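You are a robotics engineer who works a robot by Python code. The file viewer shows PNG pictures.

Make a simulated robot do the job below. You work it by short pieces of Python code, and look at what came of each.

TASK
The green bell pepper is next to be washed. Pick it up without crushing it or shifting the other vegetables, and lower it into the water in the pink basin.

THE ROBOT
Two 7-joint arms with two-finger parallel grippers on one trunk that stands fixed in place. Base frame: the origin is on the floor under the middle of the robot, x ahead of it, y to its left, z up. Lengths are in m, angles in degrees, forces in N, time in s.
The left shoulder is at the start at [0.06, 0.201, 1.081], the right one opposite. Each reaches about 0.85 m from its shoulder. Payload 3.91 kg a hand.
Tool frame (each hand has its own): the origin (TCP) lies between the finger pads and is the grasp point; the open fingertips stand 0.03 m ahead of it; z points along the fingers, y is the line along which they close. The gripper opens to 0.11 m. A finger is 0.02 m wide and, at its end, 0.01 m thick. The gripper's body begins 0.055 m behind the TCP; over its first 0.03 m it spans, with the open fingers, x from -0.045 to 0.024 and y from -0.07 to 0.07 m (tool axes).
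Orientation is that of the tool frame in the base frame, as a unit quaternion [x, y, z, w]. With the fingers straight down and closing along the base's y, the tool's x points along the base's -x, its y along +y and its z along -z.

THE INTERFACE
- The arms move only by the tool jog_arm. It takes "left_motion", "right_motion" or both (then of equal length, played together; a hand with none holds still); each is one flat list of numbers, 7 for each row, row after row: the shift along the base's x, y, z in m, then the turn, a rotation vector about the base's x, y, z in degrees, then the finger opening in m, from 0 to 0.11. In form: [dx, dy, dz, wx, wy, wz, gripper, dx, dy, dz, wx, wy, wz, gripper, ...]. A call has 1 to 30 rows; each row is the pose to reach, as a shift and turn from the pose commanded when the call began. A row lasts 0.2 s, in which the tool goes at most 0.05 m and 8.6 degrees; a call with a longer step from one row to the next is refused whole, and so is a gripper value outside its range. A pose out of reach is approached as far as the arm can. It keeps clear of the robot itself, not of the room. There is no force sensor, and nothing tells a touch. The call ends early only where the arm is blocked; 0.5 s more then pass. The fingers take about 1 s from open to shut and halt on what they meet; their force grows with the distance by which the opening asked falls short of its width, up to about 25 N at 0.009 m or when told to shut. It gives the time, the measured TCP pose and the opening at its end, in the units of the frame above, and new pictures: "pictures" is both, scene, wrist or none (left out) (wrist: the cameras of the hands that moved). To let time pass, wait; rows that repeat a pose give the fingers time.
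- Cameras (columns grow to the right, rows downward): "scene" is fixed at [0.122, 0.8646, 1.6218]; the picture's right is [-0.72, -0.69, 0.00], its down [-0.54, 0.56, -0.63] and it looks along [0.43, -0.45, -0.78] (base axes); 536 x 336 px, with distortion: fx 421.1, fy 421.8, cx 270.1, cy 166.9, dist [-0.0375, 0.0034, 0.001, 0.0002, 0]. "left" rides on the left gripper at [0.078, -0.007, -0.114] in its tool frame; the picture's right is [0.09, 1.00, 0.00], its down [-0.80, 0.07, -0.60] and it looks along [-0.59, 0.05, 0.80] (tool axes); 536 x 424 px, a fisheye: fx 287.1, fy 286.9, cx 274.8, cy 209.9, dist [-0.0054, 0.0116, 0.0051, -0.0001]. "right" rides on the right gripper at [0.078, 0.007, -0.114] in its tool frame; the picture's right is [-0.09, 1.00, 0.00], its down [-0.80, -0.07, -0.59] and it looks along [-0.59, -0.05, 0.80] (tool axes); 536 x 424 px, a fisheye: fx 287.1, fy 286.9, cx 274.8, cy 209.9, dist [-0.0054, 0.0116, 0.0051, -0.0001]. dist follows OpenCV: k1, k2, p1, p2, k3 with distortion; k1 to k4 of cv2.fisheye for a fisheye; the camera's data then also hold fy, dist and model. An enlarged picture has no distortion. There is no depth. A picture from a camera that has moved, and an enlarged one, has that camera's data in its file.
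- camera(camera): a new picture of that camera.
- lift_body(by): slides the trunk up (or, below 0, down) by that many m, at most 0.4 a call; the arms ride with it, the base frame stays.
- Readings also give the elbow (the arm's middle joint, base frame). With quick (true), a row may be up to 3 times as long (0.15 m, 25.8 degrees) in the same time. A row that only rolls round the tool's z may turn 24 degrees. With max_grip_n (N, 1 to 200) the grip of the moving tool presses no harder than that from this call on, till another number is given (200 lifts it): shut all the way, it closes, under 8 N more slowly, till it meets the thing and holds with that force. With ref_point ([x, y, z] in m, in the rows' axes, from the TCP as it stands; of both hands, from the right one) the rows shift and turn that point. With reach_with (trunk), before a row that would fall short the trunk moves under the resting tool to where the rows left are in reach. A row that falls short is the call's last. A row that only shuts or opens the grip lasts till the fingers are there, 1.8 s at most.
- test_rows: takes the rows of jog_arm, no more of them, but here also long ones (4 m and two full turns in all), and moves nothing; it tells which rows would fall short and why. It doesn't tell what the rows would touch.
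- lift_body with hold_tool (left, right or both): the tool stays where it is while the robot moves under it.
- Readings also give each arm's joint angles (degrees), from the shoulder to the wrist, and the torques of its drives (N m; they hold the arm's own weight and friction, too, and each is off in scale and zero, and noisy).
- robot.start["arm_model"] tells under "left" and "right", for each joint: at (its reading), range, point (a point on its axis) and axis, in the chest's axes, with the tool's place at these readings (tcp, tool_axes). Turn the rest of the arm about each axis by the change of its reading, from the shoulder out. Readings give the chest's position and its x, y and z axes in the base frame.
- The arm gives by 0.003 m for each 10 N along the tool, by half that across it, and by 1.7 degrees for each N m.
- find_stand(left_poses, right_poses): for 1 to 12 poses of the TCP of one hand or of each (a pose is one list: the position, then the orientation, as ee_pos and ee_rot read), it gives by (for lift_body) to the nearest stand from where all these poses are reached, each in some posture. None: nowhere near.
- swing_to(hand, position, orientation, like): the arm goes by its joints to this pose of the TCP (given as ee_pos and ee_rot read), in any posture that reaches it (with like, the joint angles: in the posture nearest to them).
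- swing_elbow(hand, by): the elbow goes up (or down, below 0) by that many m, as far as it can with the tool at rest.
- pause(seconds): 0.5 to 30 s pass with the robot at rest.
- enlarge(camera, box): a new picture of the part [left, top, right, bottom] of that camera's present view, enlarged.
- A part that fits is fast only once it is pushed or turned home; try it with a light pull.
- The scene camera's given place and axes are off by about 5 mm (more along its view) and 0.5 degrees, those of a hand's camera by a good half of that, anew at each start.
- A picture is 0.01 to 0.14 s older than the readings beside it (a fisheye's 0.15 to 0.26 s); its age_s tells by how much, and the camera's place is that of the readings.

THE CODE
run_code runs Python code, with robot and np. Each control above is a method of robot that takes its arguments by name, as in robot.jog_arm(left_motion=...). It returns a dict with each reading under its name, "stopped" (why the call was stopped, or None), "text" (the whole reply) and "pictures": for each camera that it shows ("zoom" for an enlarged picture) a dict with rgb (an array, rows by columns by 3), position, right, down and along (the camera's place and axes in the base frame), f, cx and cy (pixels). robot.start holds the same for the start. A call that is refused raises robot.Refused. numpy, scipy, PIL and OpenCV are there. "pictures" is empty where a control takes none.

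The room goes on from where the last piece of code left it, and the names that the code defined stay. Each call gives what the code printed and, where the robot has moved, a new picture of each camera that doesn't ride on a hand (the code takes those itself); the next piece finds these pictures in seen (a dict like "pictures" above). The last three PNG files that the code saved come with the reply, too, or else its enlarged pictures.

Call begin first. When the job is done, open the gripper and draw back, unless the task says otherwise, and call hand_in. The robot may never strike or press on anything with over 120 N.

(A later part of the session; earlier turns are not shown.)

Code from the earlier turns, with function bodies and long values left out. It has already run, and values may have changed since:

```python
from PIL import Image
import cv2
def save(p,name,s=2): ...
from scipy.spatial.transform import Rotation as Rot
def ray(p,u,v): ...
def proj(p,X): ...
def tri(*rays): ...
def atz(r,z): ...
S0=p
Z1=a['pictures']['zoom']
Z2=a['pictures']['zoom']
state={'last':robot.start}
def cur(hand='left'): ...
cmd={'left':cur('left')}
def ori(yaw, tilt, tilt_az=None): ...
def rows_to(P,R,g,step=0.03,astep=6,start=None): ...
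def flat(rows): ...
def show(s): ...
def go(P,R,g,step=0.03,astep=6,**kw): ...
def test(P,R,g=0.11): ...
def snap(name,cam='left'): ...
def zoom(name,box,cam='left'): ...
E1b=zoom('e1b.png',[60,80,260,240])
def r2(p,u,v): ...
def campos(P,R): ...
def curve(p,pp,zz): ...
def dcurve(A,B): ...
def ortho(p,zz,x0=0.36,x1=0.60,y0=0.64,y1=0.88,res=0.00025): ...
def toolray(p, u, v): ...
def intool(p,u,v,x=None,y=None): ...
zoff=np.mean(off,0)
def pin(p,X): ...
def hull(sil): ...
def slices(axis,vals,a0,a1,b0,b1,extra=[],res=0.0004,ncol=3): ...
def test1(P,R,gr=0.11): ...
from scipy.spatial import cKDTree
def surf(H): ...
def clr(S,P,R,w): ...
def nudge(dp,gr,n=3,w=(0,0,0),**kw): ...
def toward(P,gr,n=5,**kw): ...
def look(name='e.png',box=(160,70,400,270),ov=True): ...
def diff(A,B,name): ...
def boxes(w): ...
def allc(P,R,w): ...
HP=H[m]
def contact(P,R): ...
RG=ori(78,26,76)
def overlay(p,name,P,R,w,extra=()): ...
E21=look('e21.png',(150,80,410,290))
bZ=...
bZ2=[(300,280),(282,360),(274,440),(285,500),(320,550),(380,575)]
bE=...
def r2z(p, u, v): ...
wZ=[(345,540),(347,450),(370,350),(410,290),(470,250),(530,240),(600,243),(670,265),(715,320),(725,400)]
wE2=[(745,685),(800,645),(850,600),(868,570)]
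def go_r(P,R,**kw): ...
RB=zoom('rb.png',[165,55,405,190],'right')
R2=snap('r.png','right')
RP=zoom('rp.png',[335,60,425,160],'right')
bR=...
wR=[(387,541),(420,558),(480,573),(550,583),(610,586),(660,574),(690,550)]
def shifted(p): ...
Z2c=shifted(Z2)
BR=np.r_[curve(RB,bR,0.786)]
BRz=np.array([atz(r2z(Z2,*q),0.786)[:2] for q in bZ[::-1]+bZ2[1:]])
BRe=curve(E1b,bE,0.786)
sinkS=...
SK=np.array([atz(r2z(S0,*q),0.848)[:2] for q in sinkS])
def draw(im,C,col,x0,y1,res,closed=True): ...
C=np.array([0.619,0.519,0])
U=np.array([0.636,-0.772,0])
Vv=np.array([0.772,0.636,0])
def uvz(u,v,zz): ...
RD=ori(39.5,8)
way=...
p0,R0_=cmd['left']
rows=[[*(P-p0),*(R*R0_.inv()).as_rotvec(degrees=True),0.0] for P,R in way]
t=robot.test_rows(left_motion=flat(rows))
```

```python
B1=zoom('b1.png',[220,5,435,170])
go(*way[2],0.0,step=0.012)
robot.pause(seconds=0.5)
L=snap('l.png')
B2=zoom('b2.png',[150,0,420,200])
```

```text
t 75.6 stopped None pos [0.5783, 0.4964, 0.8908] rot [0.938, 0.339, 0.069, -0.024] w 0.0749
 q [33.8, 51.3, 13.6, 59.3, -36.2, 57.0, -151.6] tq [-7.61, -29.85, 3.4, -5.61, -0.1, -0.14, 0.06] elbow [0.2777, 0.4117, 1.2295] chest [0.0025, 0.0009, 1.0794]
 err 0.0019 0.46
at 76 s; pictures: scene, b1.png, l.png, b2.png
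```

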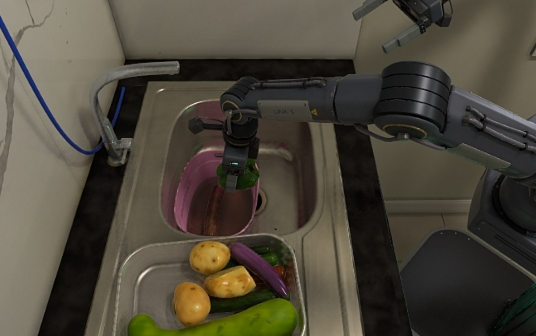

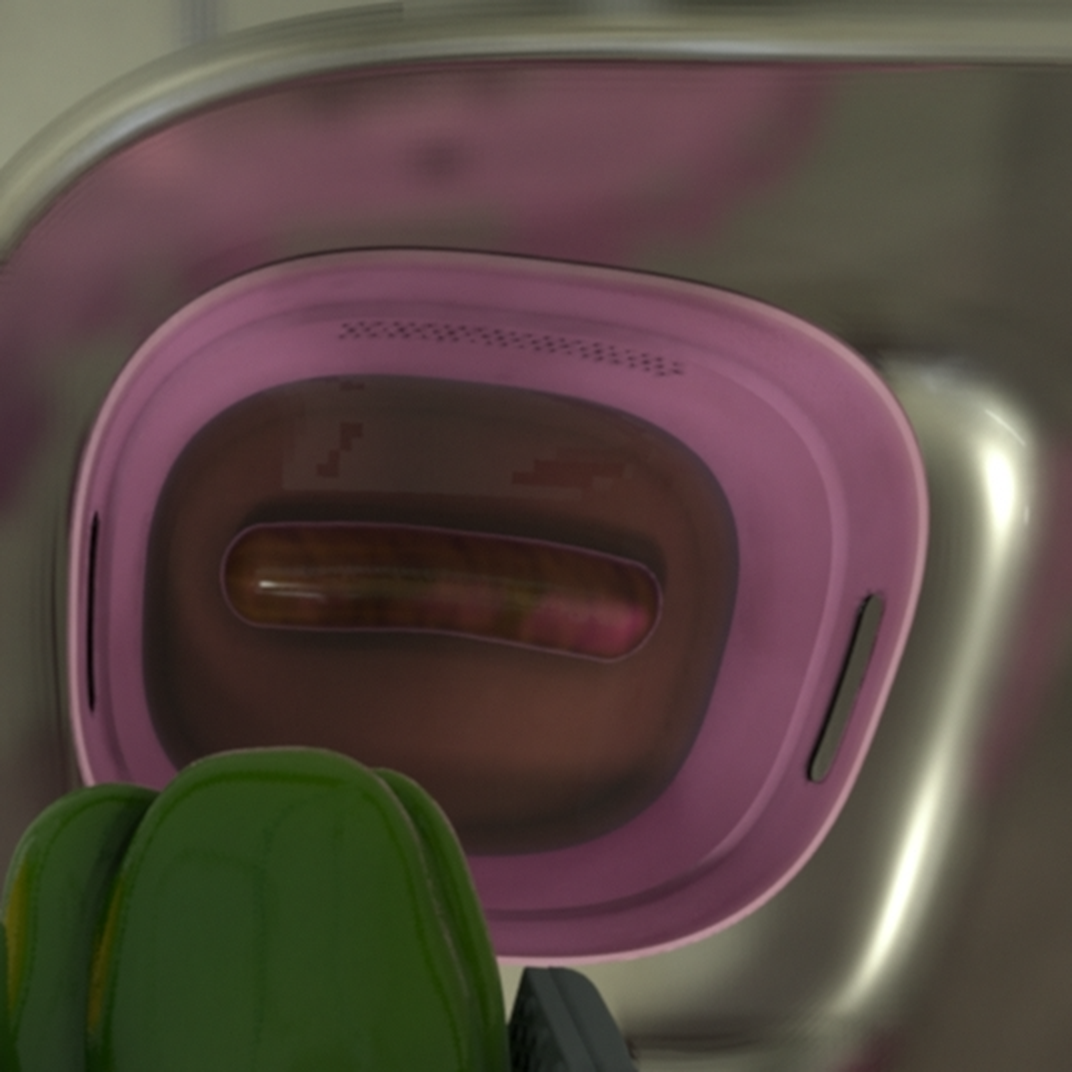

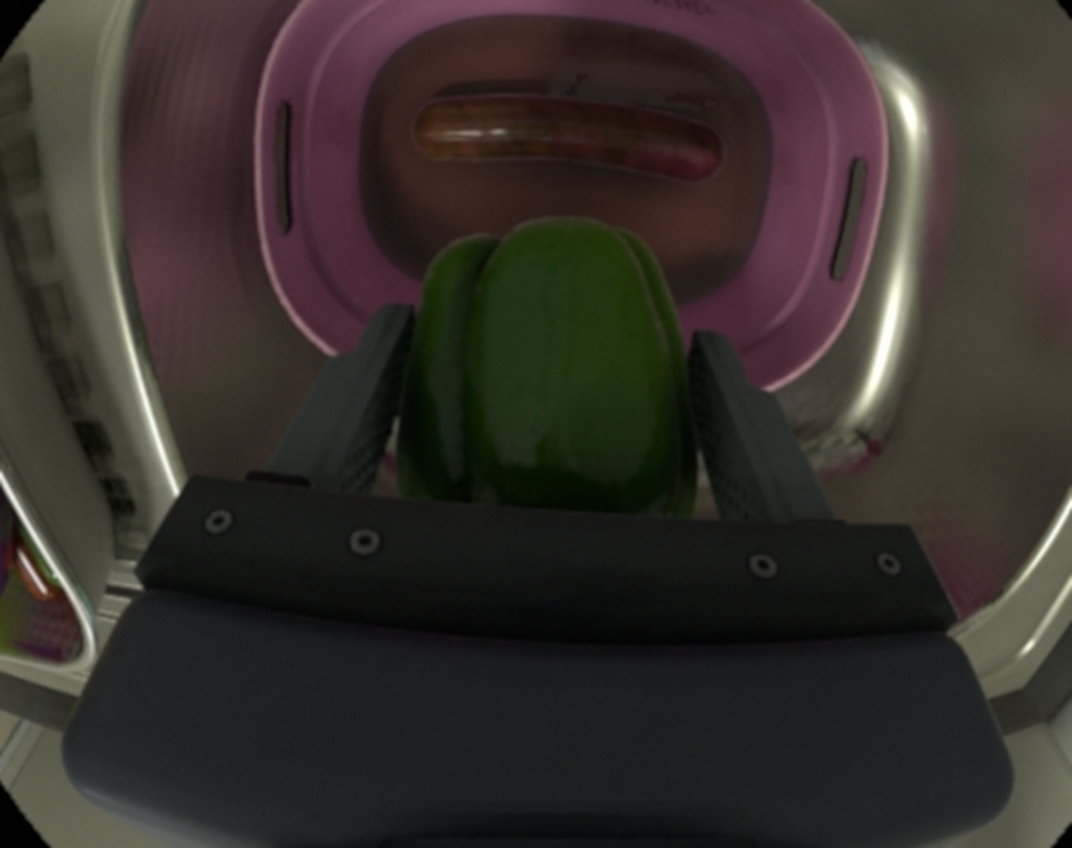

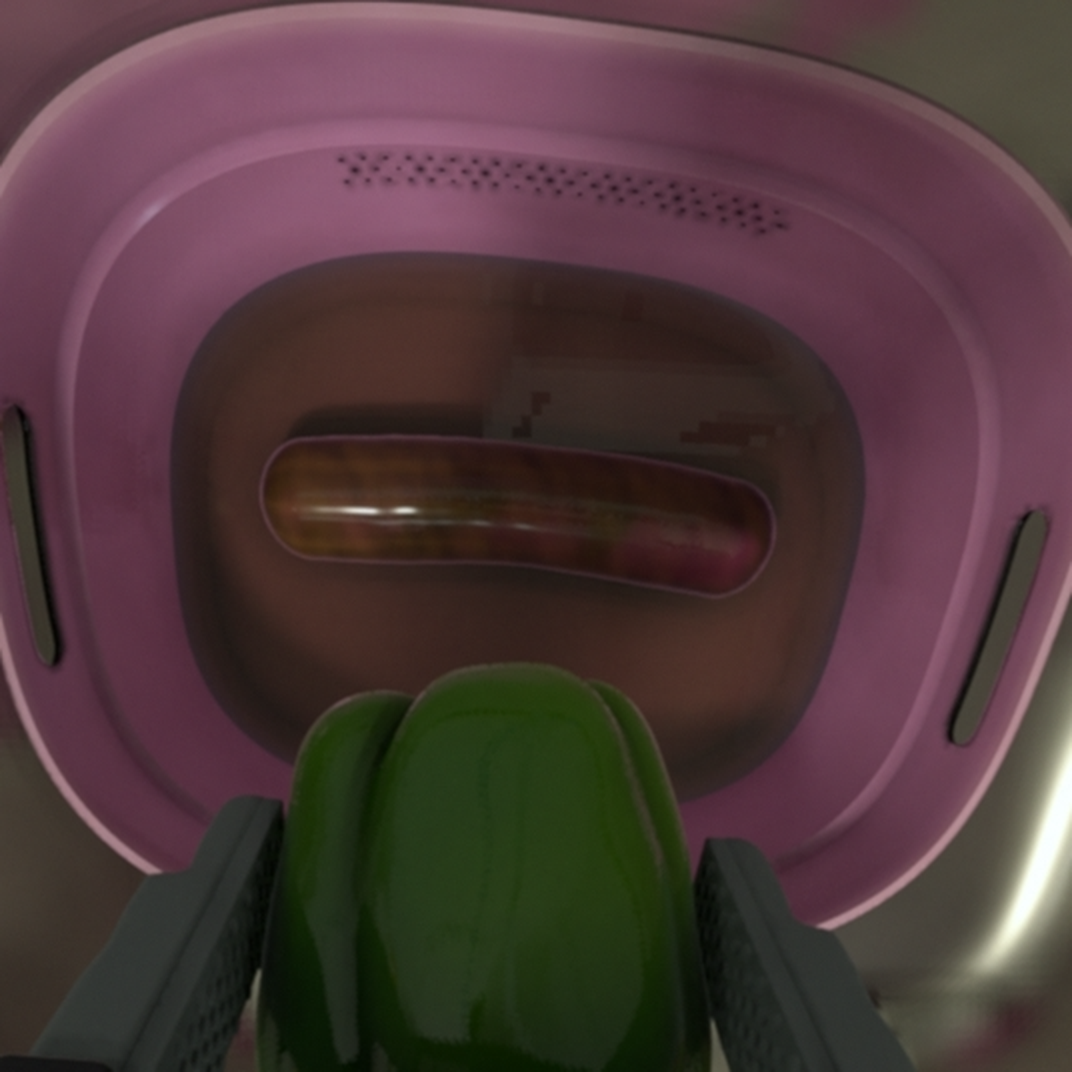

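```python
def touv(X): X=np.atleast_2d(X); return np.c_[(X[:,:2]-C[:2])@U[:2],(X[:,:2]-C[:2])@Vv[:2]]
wB1=[(175,770),(148,700),(143,600),(155,500),(185,440),(250,395),(340,375),(450,378),(570,395),(660,428),(715,480),(738,550),(728,650),(700,735),(660,800),(600,838),(530,855),(470,853)]
wB2=[(295,770),(230,715),(190,640),(172,520),(175,410),(205,330),(280,273),(400,251),(520,256),(660,278),(780,325),(845,400),(865,490),(850,600),(815,700),(760,765),(690,800)]
for zz in np.arange(0.67,0.72,0.005):
    cz=np.array([atz(r2z(Z2,*q),zz)[:2] for q in wZ]); c1=curve(B1,wB1,zz); c2=curve(B2,wB2,zz)
    print(round(zz,3),dcurve(c2[1:-1],c1).mean().round(4),dcurve(cz[:-1],c1).mean().round(4),dcurve(curve(RB,wR,zz),c1).mean().round(4))
print('water uv',touv(curve(B1,wB1,0.69)).round(3).tolist())
for nm,a_,b_ in [('carrot L end',(221,578),(261,495)),('carrot R end',(662,605),(776,530)),('slot R near',(818,780),(960,743)),('slot R far',(876,594),(1037,510))]:
    X,e=tri(r2(B1,*a_),r2(B2,*b_)); print(nm,X,e,touv(X).round(3))
print('carrot edges',touv(curve(B2,[(300,558),(400,562),(500,563),(600,578),(715,596),(300,437),(400,434),(500,440),(600,452),(740,480)],0.69)).round(3).tolist())
rB1=[(88,780),(74,640),(80,480),(125,375),(220,290),(380,252),(550,260),(720,290),(850,350),(915,450),(925,560),(890,700),(835,825),(750,910),(650,950),(520,960)]
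print('rim uv',touv(curve(B1,rB1,0.786)).round(3).tolist()); print(touv(BR).round(3).tolist())
ZB=zoom('zb.png',[165,110,285,250],'scene')
```

```text
0.67 0.0046 0.005 0.0222
0.675 0.0041 0.0041 0.0168
0.68 0.0035 0.0033 0.0114
0.685 0.0029 0.0029 0.0063
0.69 0.0024 0.0027 0.0017
0.695 0.0018 0.003 0.0039
0.7 0.0013 0.0033 0.0089
0.705 0.0009 0.0038 0.0139
0.71 0.0009 0.0044 0.018
0.715 0.0012 0.0051 0.022
water uv [[-0.096, -0.058], [-0.109, -0.032], [-0.112, 0.004], [-0.109, 0.038], [-0.099, 0.057], [-0.077, 0.073], [-0.045, 0.082], [-0.006, 0.084], [0.038, 0.083], [0.074, 0.077], [0.099, 0.063], [0.114, 0.041], [0.121, 0.007], [0.119, -0.026], [0.11, -0.053], [0.088, -0.071], [0.059, -0.08], [0.033, -0.082]]
carrot L end [0.5788 0.5927 0.7076] [0.0014, 0.0014] [[-0.082  0.016]]
carrot R end [0.6776 0.4805 0.7535] [0.0007, 0.0007] [[0.067 0.021]]
slot R near [0.6871 0.3851 0.74  ] [0.0002, 0.0002] [[ 0.147 -0.033]]
slot R far [0.7194 0.4442 0.7817] [0.0013, 0.0013] [[0.122 0.03 ]]
carrot edges [[-0.074, -0.001], [-0.039, 0.001], [-0.005, 0.004], [0.03, 0.003], [0.071, 0.001], [-0.073, 0.035], [-0.041, 0.039], [-0.009, 0.04], [0.024, 0.04], [0.072, 0.036]]
rim uv [[-0.122, -0.047], [-0.127, -0.006], [-0.125, 0.037], [-0.113, 0.064], [-0.088, 0.085], [-0.045, 0.097], [0.001, 0.1], [0.049, 0.097], [0.09, 0.088], [0.118, 0.067], [0.132, 0.039], [0.136, -0.0], [0.132, -0.04], [0.113, -0.072], [0.081, -0.089], [0.035, -0.097]]
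[[0.124, 0.039], [0.128, 0.001], [0.124, -0.043], [0.109, -0.071], [0.084, -0.087], [0.045, -0.096], [-0.004, -0.099], [-0.048, -0.095], [-0.088, -0.083], [-0.113, -0.063], [-0.126, -0.03], [-0.128, 0.028], [-0.113, 0.066], [-0.08, 0.089], [-0.017, 0.099], [0.047, 0.097], [0.091, 0.083], [0.114, 0.063]]
at 76 s; pictures: zb.png
```

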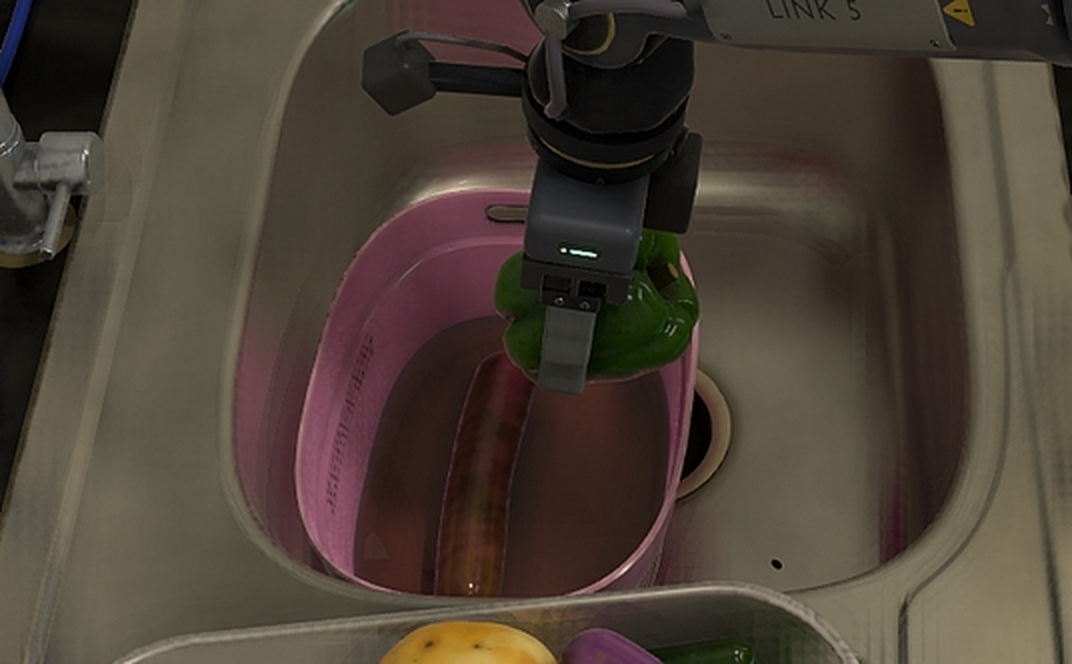

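```python
Pg=np.array([0.4856,0.7758,0.9077]);Rg=Rot.from_quat([0.758,0.612,0.178,-0.137])
HT=(HP-Pg)@Rg.as_matrix()          # held pepper, tool frame
Pr=np.array([0.4892,0.7526,1.0031]);Rr=Rot.from_quat([0.759,0.612,0.178,-0.135])
print('tips in RP',(pin(RP,Pr+Rr.apply([[0,-0.0375-0.005+0.002,0.026],[0,0.0375+0.005+0.002,0.026]]))).round(0),'seen (620,425) (271,480)')
offp=np.array([[620,425],[271,480]]).mean(0)-pin(RP,Pr+Rr.apply([[0,-0.0405,0.026],[0,0.0445,0.026]])).mean(0)
poly=np.array([(290,510),(297,470),(325,420),(350,375),(400,337),(460,320),(500,323),(520,340),(555,346),(590,375),(608,415),(606,470),(603,510),(585,560),(555,592),(515,610),(495,640),(440,654),(380,645),(345,618),(330,592),(300,570)])
mm=np.zeros((1072,1072),np.uint8);cv2.fillPoly(mm,[poly.astype(np.int32)],1); mm=cv2.dilate(mm,np.ones((9,9),np.uint8))
uv=(pin(RP,Pr+Rr.apply(HT))+offp).round().astype(int); HT2=HT[mm[uv[:,1],uv[:,0]]>0]; print(offp,len(HT),len(HT2))
Hw=Pg+Rg.apply(HT2); print(Hw.min(0),Hw.max(0))
# round the ends
cen=np.array([0.486,0.776,0.897]); rad=np.hypot(Hw[:,0]-cen[0],Hw[:,2]-cen[2])
keep=(rad/0.0425)**4+(abs(Hw[:,1]-cen[1])/0.0455)**4<1
ST=(surf(Hw[keep])-Pg)@Rg.as_matrix(); ST=ST[::3]
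def wallc(X):
    uv=touv(X); zz=X[:,2]
    hw=np.interp(zz,[0.669,0.674,0.68,0.69,0.71,0.752,0.758,0.786],[0.070,0.077,0.0805,0.083,0.085,0.089,0.094,0.097]); hl=hw+0.032
    rho=(abs((uv[:,0]-0.004)/hl)**3+abs(uv[:,1]/hw)**3)**(1/3)
    d=(1-rho)*hw
    return np.where(zz>0.786,np.hypot(np.maximum(d,0),zz-0.786),d).min()
cl=np.array([uvz(u_,np.interp(u_,[-0.07,-0.01,0.075],[0.017,0.022,0.018]),0.686) for u_ in np.linspace(-0.07,0.075,40)]); tc=cKDTree(cl)
def handpts(w):
    pts_=[]
    B=boxes(w)[:-1]+[(np.array([-0.024,-0.07,-0.11]),np.array([0.024,0.07,-0.055])),(np.array([-0.045,-0.02,-0.11]),np.array([0,0.02,-0.055]))]
    for lo,hi in B:
        pts_+=[[x,y,zz] for x in (lo[0],hi[0]) for y in np.linspace(lo[1],hi[1],3) for zz in np.linspace(lo[2],hi[2],6)]
    return np.array(pts_)
HPt=handpts(0.085)
def evalp(u_,v_,R):
    Q=R.apply(ST); zt=0.669-Q[:,2].min(); P=uvz(u_,v_,zt); Q=Q+P; Hh=P+R.apply(HPt)
    return P,[round(float(x)*1000,1) for x in (wallc(Q),tc.query(Q)[0].min()-0.018,wallc(Hh),tc.query(Hh)[0].min()-0.018)]
out=[]
for yaw in (25,39.5,55,70,85):
  for tilt in (0,5,10,15):
    for side in (0,-8,8):
      R=Rot.from_rotvec(ori(yaw,0).apply([1,0,0])*np.radians(side))*ori(yaw,tilt); best=None
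      for u_ in (-0.015,0,0.015):
        for v_ in np.arange(-0.046,-0.022,0.002):
            P,c=evalp(u_,v_,R)
            if best is None or min(c)>min(best[3]): best=(u_,round(v_,3),P.round(3),c)
      out.append((yaw,tilt,side,*best))
out.sort(key=lambda o:-min(o[-1]))
for o in out[:15]: print(o)
for o in out: 
    if o[0]==39.5 and o[2]==0: print(o)
```

```text
tips in RP [[604. 472.]
 [276. 523.]] seen (620,425) (271,480)
[  5.37125305 -45.01245933] 113783 108162
[0.446  0.7295 0.8665] [0.527  0.8225 0.934 ]
(25, 0, 0, 0, np.float64(-0.03), array([0.596, 0.5  , 0.725]), [-1.0, -0.6, 17.7, 12.3])
(25, 0, 8, -0.015, np.float64(-0.03), array([0.586, 0.512, 0.725]), [-0.6, -1.2, 15.5, 14.2])
(25, 0, -8, 0, np.float64(-0.03), array([0.596, 0.5  , 0.725]), [-1.4, -0.1, 19.9, 11.7])
(25, 5, 8, 0, np.float64(-0.032), array([0.594, 0.499, 0.723]), [-1.0, -1.5, 8.4, 14.6])
(25, 10, 8, 0, np.float64(-0.034), array([0.593, 0.497, 0.721]), [-1.4, -1.6, -0.3, 14.0])
(25, 5, 0, 0, np.float64(-0.032), array([0.594, 0.499, 0.723]), [-1.8, -0.8, 10.6, 11.8])
(39.5, 5, -8, -0.015, np.float64(-0.032), array([0.585, 0.51 , 0.723]), [-1.8, -1.9, 10.2, 20.1])
(70, 0, 8, 0, np.float64(-0.032), array([0.594, 0.499, 0.725]), [-1.9, -1.9, 11.7, 2.2])
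(39.5, 0, -8, -0.015, np.float64(-0.03), array([0.586, 0.512, 0.725]), [-0.8, -2.0, 14.4, 20.4])
(25, 10, 0, 0, np.float64(-0.034), array([0.593, 0.497, 0.72 ]), [-2.2, -1.0, 3.0, 11.3])
(25, 5, -8, 0, np.float64(-0.032), array([0.594, 0.499, 0.723]), [-2.3, -0.5, 12.7, 11.3])
(25, 15, -8, 0, np.float64(-0.034), array([0.593, 0.497, 0.719]), [-1.5, -2.4, -1.5, 9.0])
(85, 0, 8, -0.015, np.float64(-0.034), array([0.583, 0.509, 0.725]), [-1.1, 0.6, 3.4, -2.5])
(25, 10, -8, 0, np.float64(-0.032), array([0.594, 0.499, 0.721]), [-0.9, -2.6, 7.4, 9.1])
(39.5, 0, 0, -0.015, np.float64(-0.03), array([0.586, 0.512, 0.725]), [-0.9, -2.7, 19.3, 21.6])
(39.5, 0, 0, -0.015, np.float64(-0.03), array([0.586, 0.512, 0.725]), [-0.9, -2.7, 19.3, 21.6])
(39.5, 5, 0, -0.015, np.float64(-0.032), array([0.585, 0.51 , 0.723]), [-1.9, -2.7, 12.8, 21.1])
(39.5, 10, 0, -0.015, np.float64(-0.034), array([0.583, 0.509, 0.72 ]), [-2.9, -3.0, 4.8, 20.6])
(39.5, 15, 0, -0.015, np.float64(-0.036), array([0.582, 0.508, 0.718]), [-3.6, -3.5, -3.9, 20.2])
at 76 s; pictures: none, as the robot has not moved
```

```python
RD=ori(31,5); cmd['left']=cur()
test(uvz(-0.004,-0.032,0.725),RD,0.0)
go(uvz(-0.004,-0.032,0.84),RD,0.0,step=0.01,astep=2)
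toward(uvz(-0.004,-0.032,0.775),0.0,10); print(touv(cur()[0]))
B3=zoom('b3.png',[130,30,430,290])
ZB=zoom('zb.png',[165,130,285,250],'scene')
```

```text
every row is in reach
t 77.7 stopped None pos [0.5911, 0.5031, 0.84] rot [0.962, 0.269, 0.041, -0.01] w 0.0749
 q [35.3, 60.7, 15.7, 49.2, -36.2, 60.1, -163.4] tq [-7.76, -31.2, 3.4, -5.17, 0.0, -0.14, 0.03] elbow [0.3011, 0.4174, 1.1774] chest [0.0026, 0.001, 1.0794]
 err 0.0015 0.33
t 80.7 stopped None pos [0.5924, 0.502, 0.7726] rot [0.962, 0.268, 0.041, -0.012] w 0.075
 q [36.1, 68.3, 14.5, 45.7, -37.2, 55.4, -163.7] tq [-7.58, -28.78, 2.47, -4.06, 0.1, 0.38, 0.0] elbow [0.3146, 0.4173, 1.137] chest [0.0026, 0.0009, 1.0794]
 left to go (tool axes, mm) [-0.5 -0.1 -2.5]
[[-0.0037936 -0.0313472]]
at 81 s; pictures: scene, b3.png, zb.png
```

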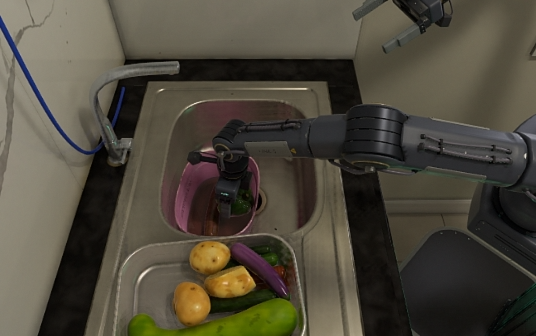

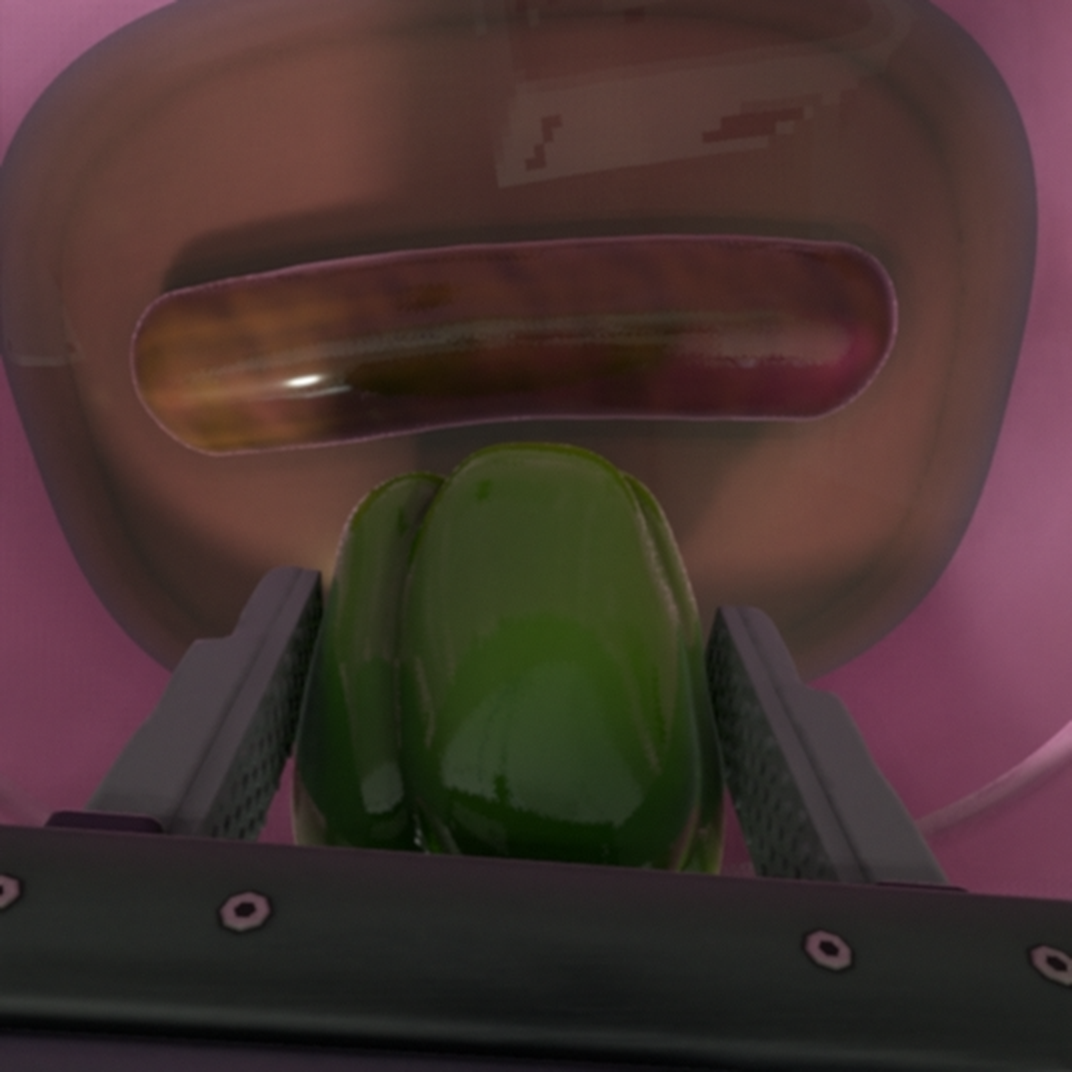

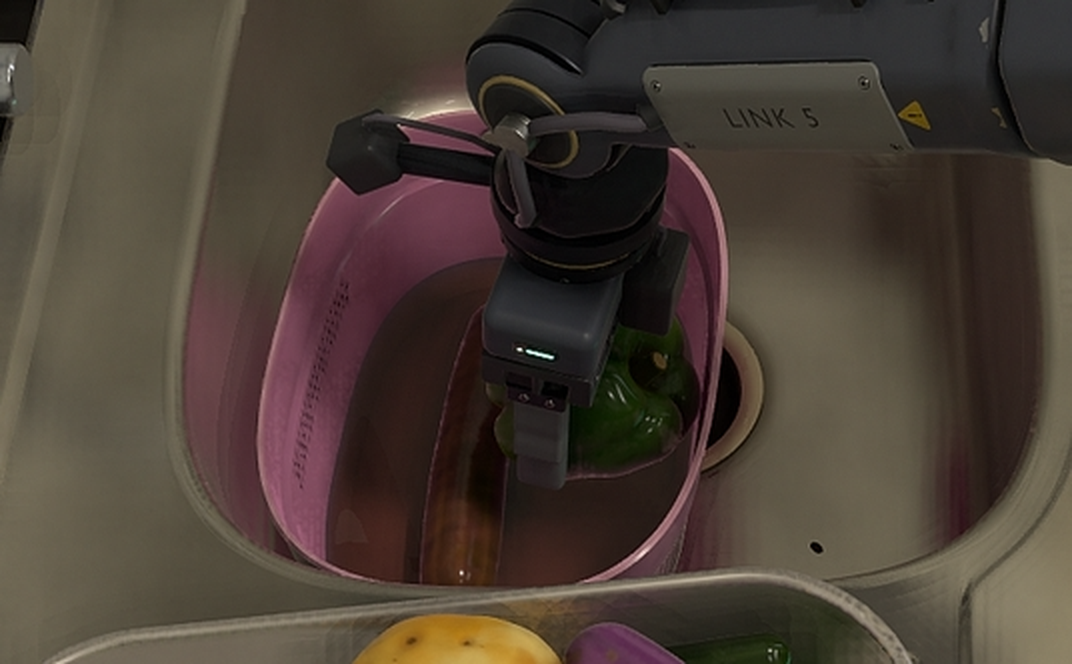

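```python
s=robot.pause(seconds=0.5); state['last']=s; show(s)
ZB=zoom('zb.png',[150,135,290,250],'scene'); diff(ZB,Z2,'d.png')
E22=look('e22.png',(150,80,410,290)); diff(E22,E21,'d2.png')
```

```text
t 81.2 stopped None pos [0.5923, 0.502, 0.7727] rot [0.962, 0.268, 0.041, -0.012] w 0.075
 q [36.1, 68.3, 14.5, 45.8, -37.2, 55.4, -163.6] tq [-7.95, -30.27, 2.73, -3.96, 0.14, 0.3, 0.05] elbow [0.3146, 0.4173, 1.137] chest [0.0026, 0.001, 1.0794]
at 81 s; pictures: scene, d.png, e22.png, d2.png
```

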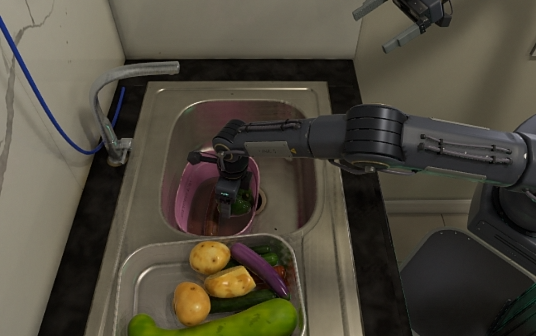

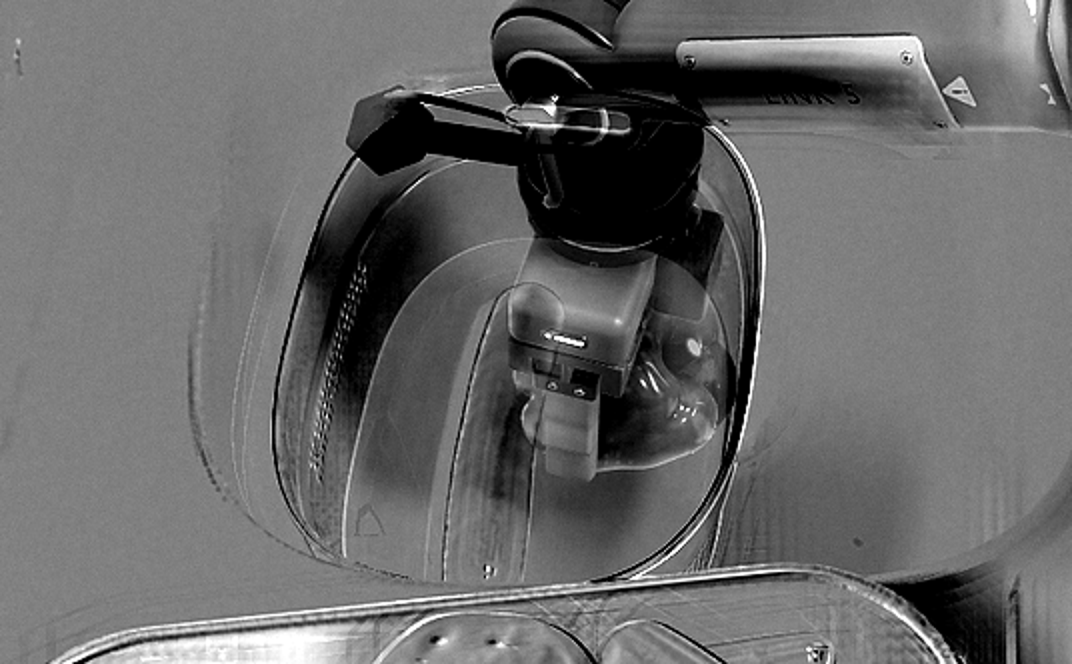

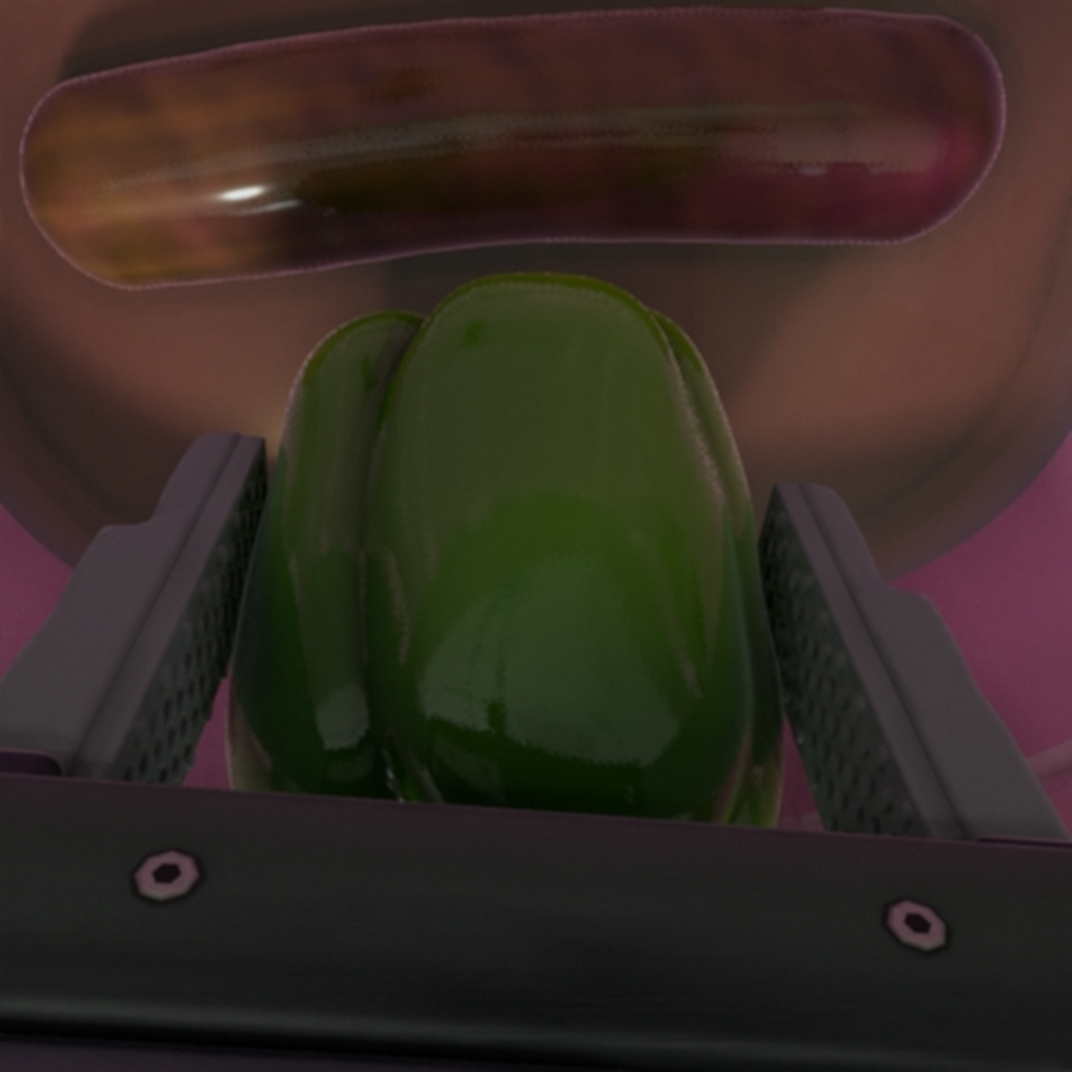

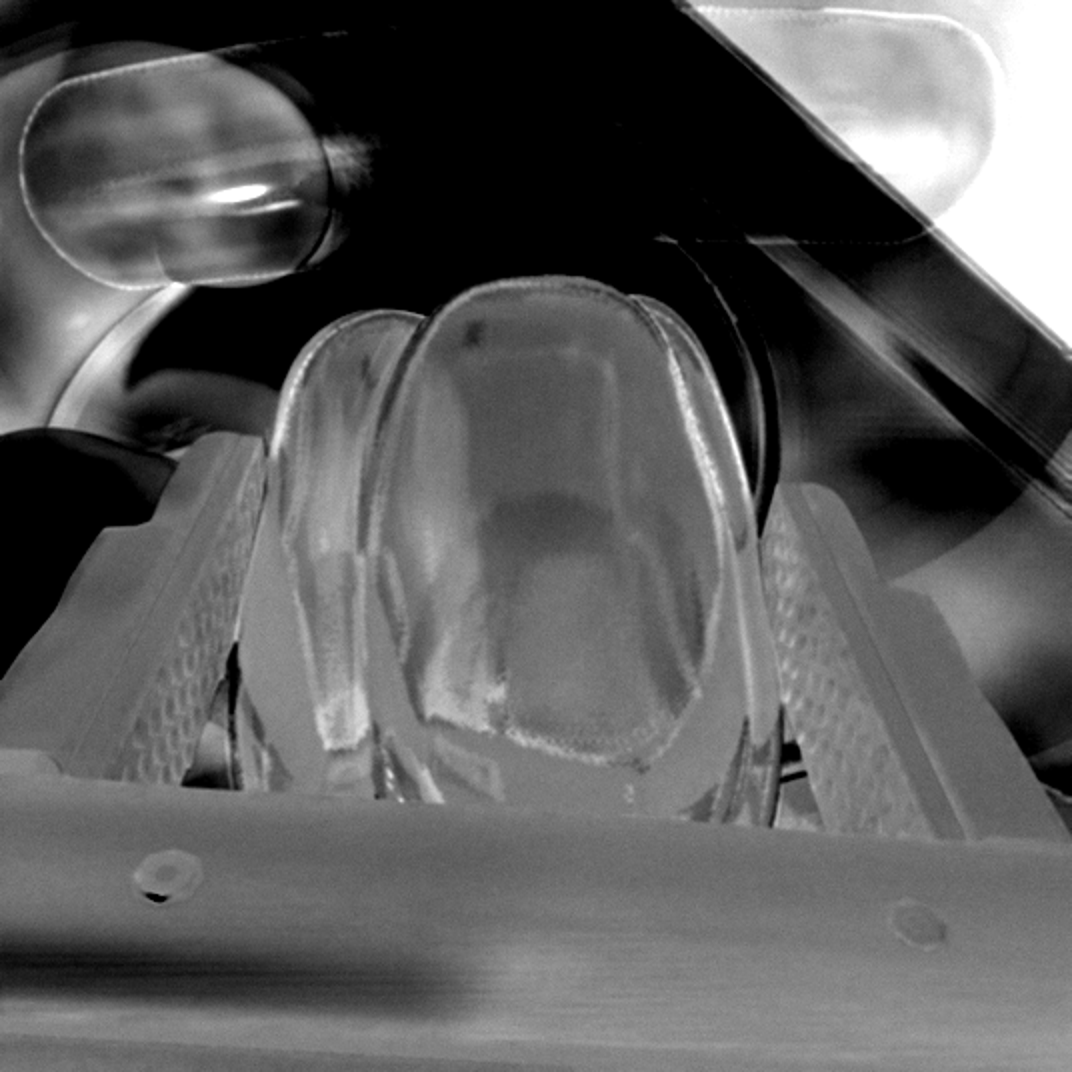

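```python
nudge(0.005*Vv+np.array([0,0,0.012]),0.0,5)
toward(uvz(-0.01,-0.027,0.86),0.0,10)
cmd['left']=cur()
RD=ori(129.5,0)
test(uvz(-0.015,-0.03,0.735),RD,0.0)
go(uvz(-0.015,-0.03,0.865),RD,0.0,step=0.01,astep=4)
s=robot.pause(seconds=0.5); state['last']=s
B4=zoom('b4.png',[100,10,450,290])
ZB=zoom('zb.png',[150,135,290,250],'scene'); ZB4=ZB
go_r([0.47,0.14,1.08],ori(245,45,65)); robot.pause(seconds=0.5)
Rn_=robot.camera(camera='right')['pictures']['right']; c=proj(Rn_,uvz(-0.015,-0.03,0.83))[0]; print(c)
RS=zoom('rs.png',[c[0]-70,max(0,c[1]-70),c[0]+70,max(0,c[1]-70)+140],'right')
```

```text
t 83.1 stopped None pos [0.5959, 0.5039, 0.786] rot [0.963, 0.267, 0.041, -0.011] w 0.075
 q [35.8, 67.7, 14.8, 44.4, -36.8, 57.3, -164.3] tq [-8.2, -30.98, 2.94, -5.31, 0.0, -0.07, 0.05] elbow [0.3158, 0.4169, 1.1385] chest [0.0025, 0.0009, 1.0794]
t 86.2 stopped None pos [0.5907, 0.5092, 0.8601] rot [0.963, 0.267, 0.041, -0.011] w 0.075
 q [35.9, 59.4, 17.9, 47.9, -37.4, 63.1, -164.0] tq [-7.93, -30.85, 3.46, -5.57, 0.0, -0.05, 0.02] elbow [0.298, 0.4224, 1.1849] chest [0.0025, 0.0009, 1.0792]
 left to go (tool axes, mm) [1.1 0.3 0.2]
every row is in reach
t 91.6 stopped None pos [0.5887, 0.5101, 0.8655] rot [0.427, 0.904, -0.001, 0.001] w 0.075
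 q [30.2, 61.4, 3.2, 40.4, -21.5, 69.4, -73.4] tq [-7.68, -30.73, 1.73, -6.41, 0.09, 0.1, 0.0] elbow [0.3137, 0.3982, 1.1815] chest [0.0026, 0.0008, 1.0792]
 err 0.0028 0.18
every row is in reach
None [0.4695, 0.14, 1.0789] [-0.495, 0.779, 0.21, 0.322] [-12.5, 39.2, 31.8, 97.7, -30.6, 22.5, -9.0] 0.075 [0.5886, 0.5101, 0.8654]
[304.77042887 111.08972592]
at 94 s; pictures: scene, b4.png, zb.png, rs.png
```

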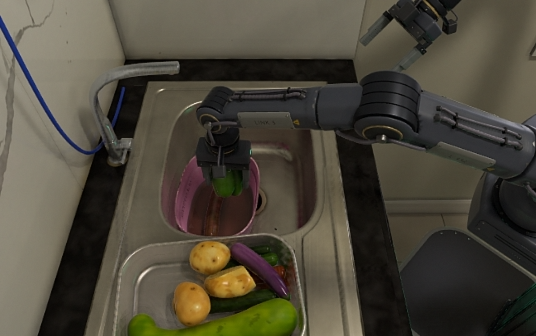

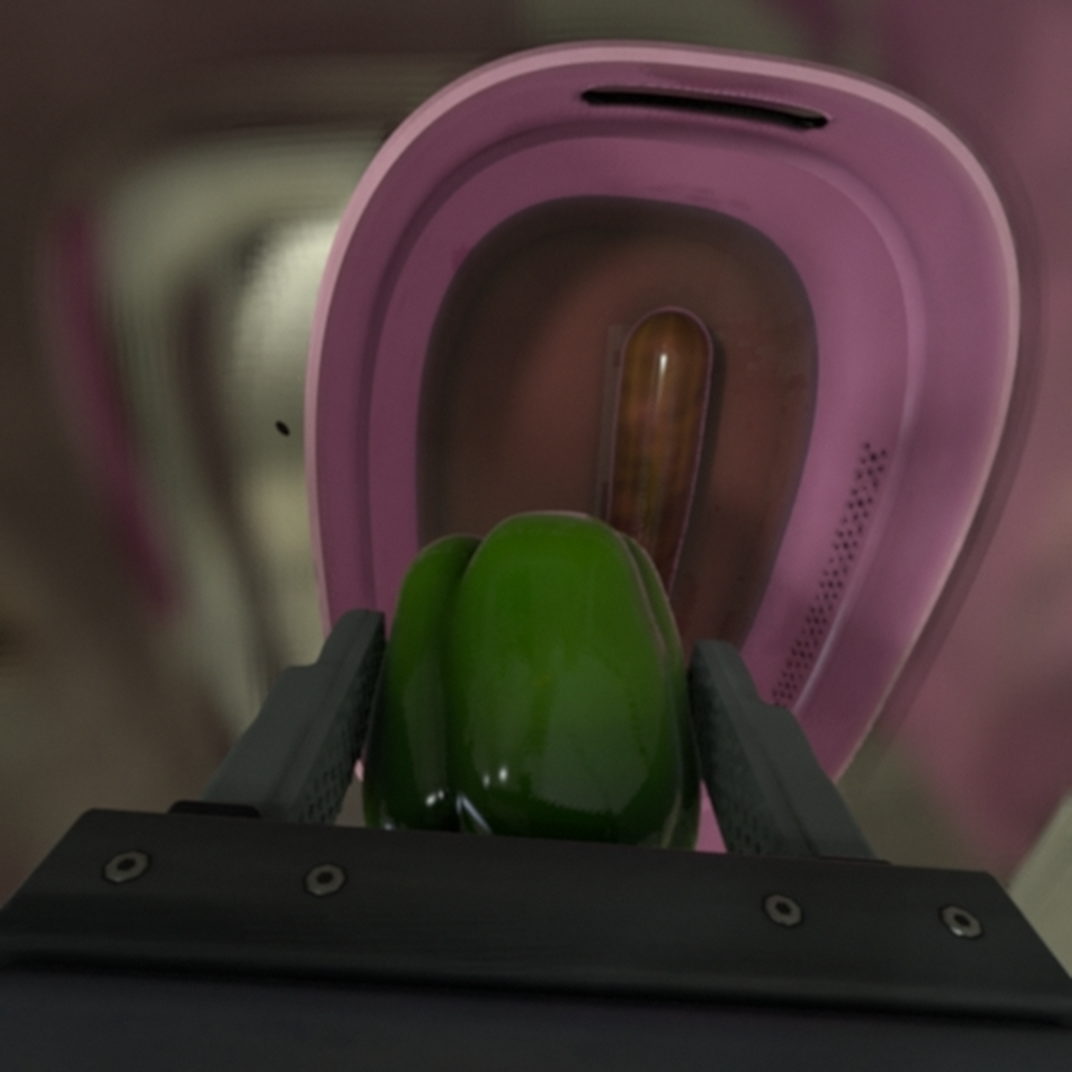

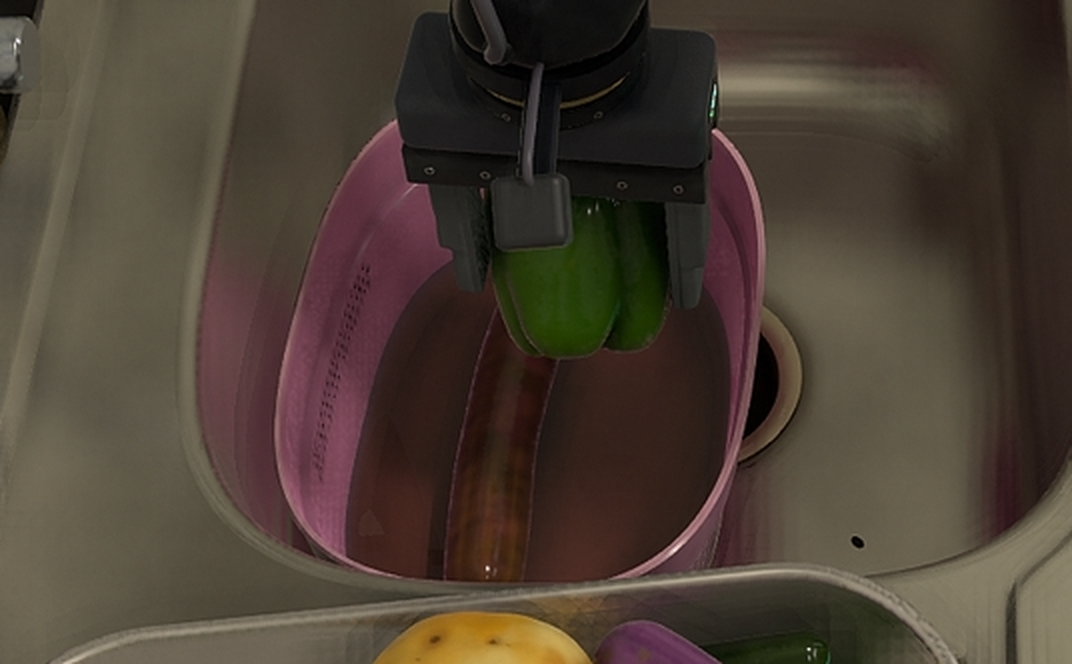

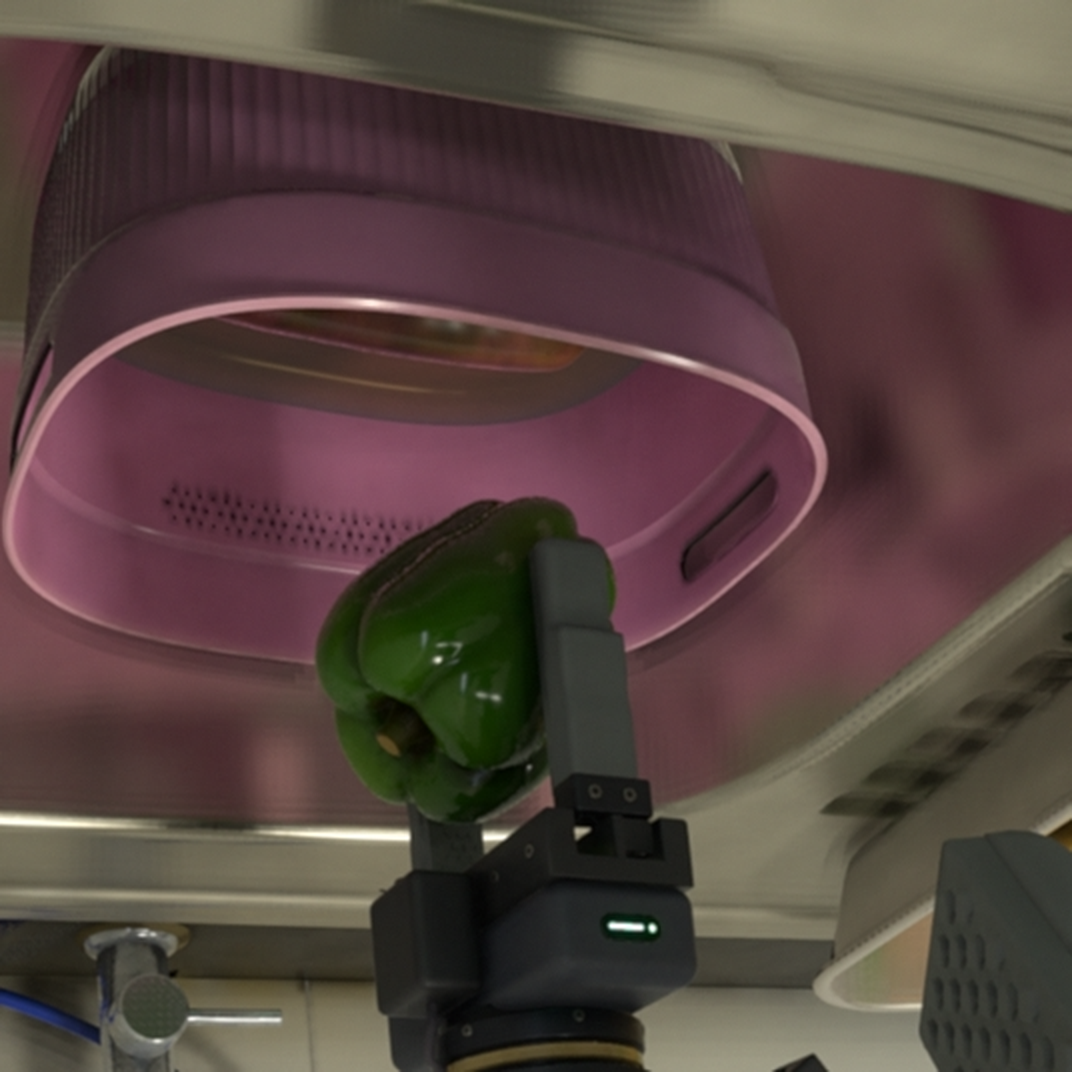

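```python
print('water near',touv(curve(B4,[(420,400),(415,470),(418,540)],0.69)).round(4).tolist(),'far',touv(curve(B4,[(818,370),(805,480),(775,580),(745,645)],0.69)).round(4).tolist())
print('carrot near',touv(curve(B4,[(620,370),(612,440),(607,510)],0.686)).round(4).tolist(),'far',touv(curve(B4,[(713,350),(700,460),(678,570)],0.686)).round(4).tolist())
print('rim near',touv(curve(B4,[(312,400),(313,500),(325,620)],0.786)).round(4).tolist(),'step',touv(curve(B4,[(372,400),(369,500),(375,600)],0.755)).round(4).tolist())
print('pepper lowest', [ (X:=tri(r2(RS,*a_),r2z(ZB4,*b_))) for a_,b_ in [((530,498),(630,350))]])
toward(uvz(-0.015,-0.029,0.79),0.0,10); print(touv(cur()[0]))
B5=zoom('b5.png',[110,40,450,300])
ZB=zoom('zb.png',[150,135,290,250],'scene'); diff(ZB,ZB4,'d.png')
```

```text
water near [[-0.0472, -0.0788], [-0.0197, -0.0817], [0.011, -0.0813]] far [[-0.0715, 0.08], [-0.0303, 0.0892], [0.0158, 0.0906], [0.0516, 0.0862]]
carrot near [[-0.0643, 0.0017], [-0.0383, 0.0026], [-0.0089, 0.005]] far [[-0.0743, 0.0375], [-0.0336, 0.0422], [0.0164, 0.0438]]
rim near [[-0.0593, -0.0936], [-0.0324, -0.0966], [0.0069, -0.0977]] step [[-0.0558, -0.084], [-0.0246, -0.0873], [0.0126, -0.0877]]
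pepper lowest [(array([0.5709, 0.5029, 0.8006]), [0.0026, 0.0026])]
t 96.5 stopped None pos [0.5858, 0.5149, 0.7907] rot [0.428, 0.904, -0.002, 0.0] w 0.075
 q [32.5, 69.2, 2.8, 37.9, -21.7, 63.6, -74.3] tq [-8.41, -31.68, 1.55, -5.86, 0.06, 0.05, 0.02] elbow [0.3283, 0.4032, 1.1358] chest [0.0025, 0.0009, 1.0792]
 left to go (tool axes, mm) [-2.9 -0.8  0.7]
[[-0.01795  -0.028238]]
at 97 s; pictures: scene, b5.png, zb.png, d.png
```

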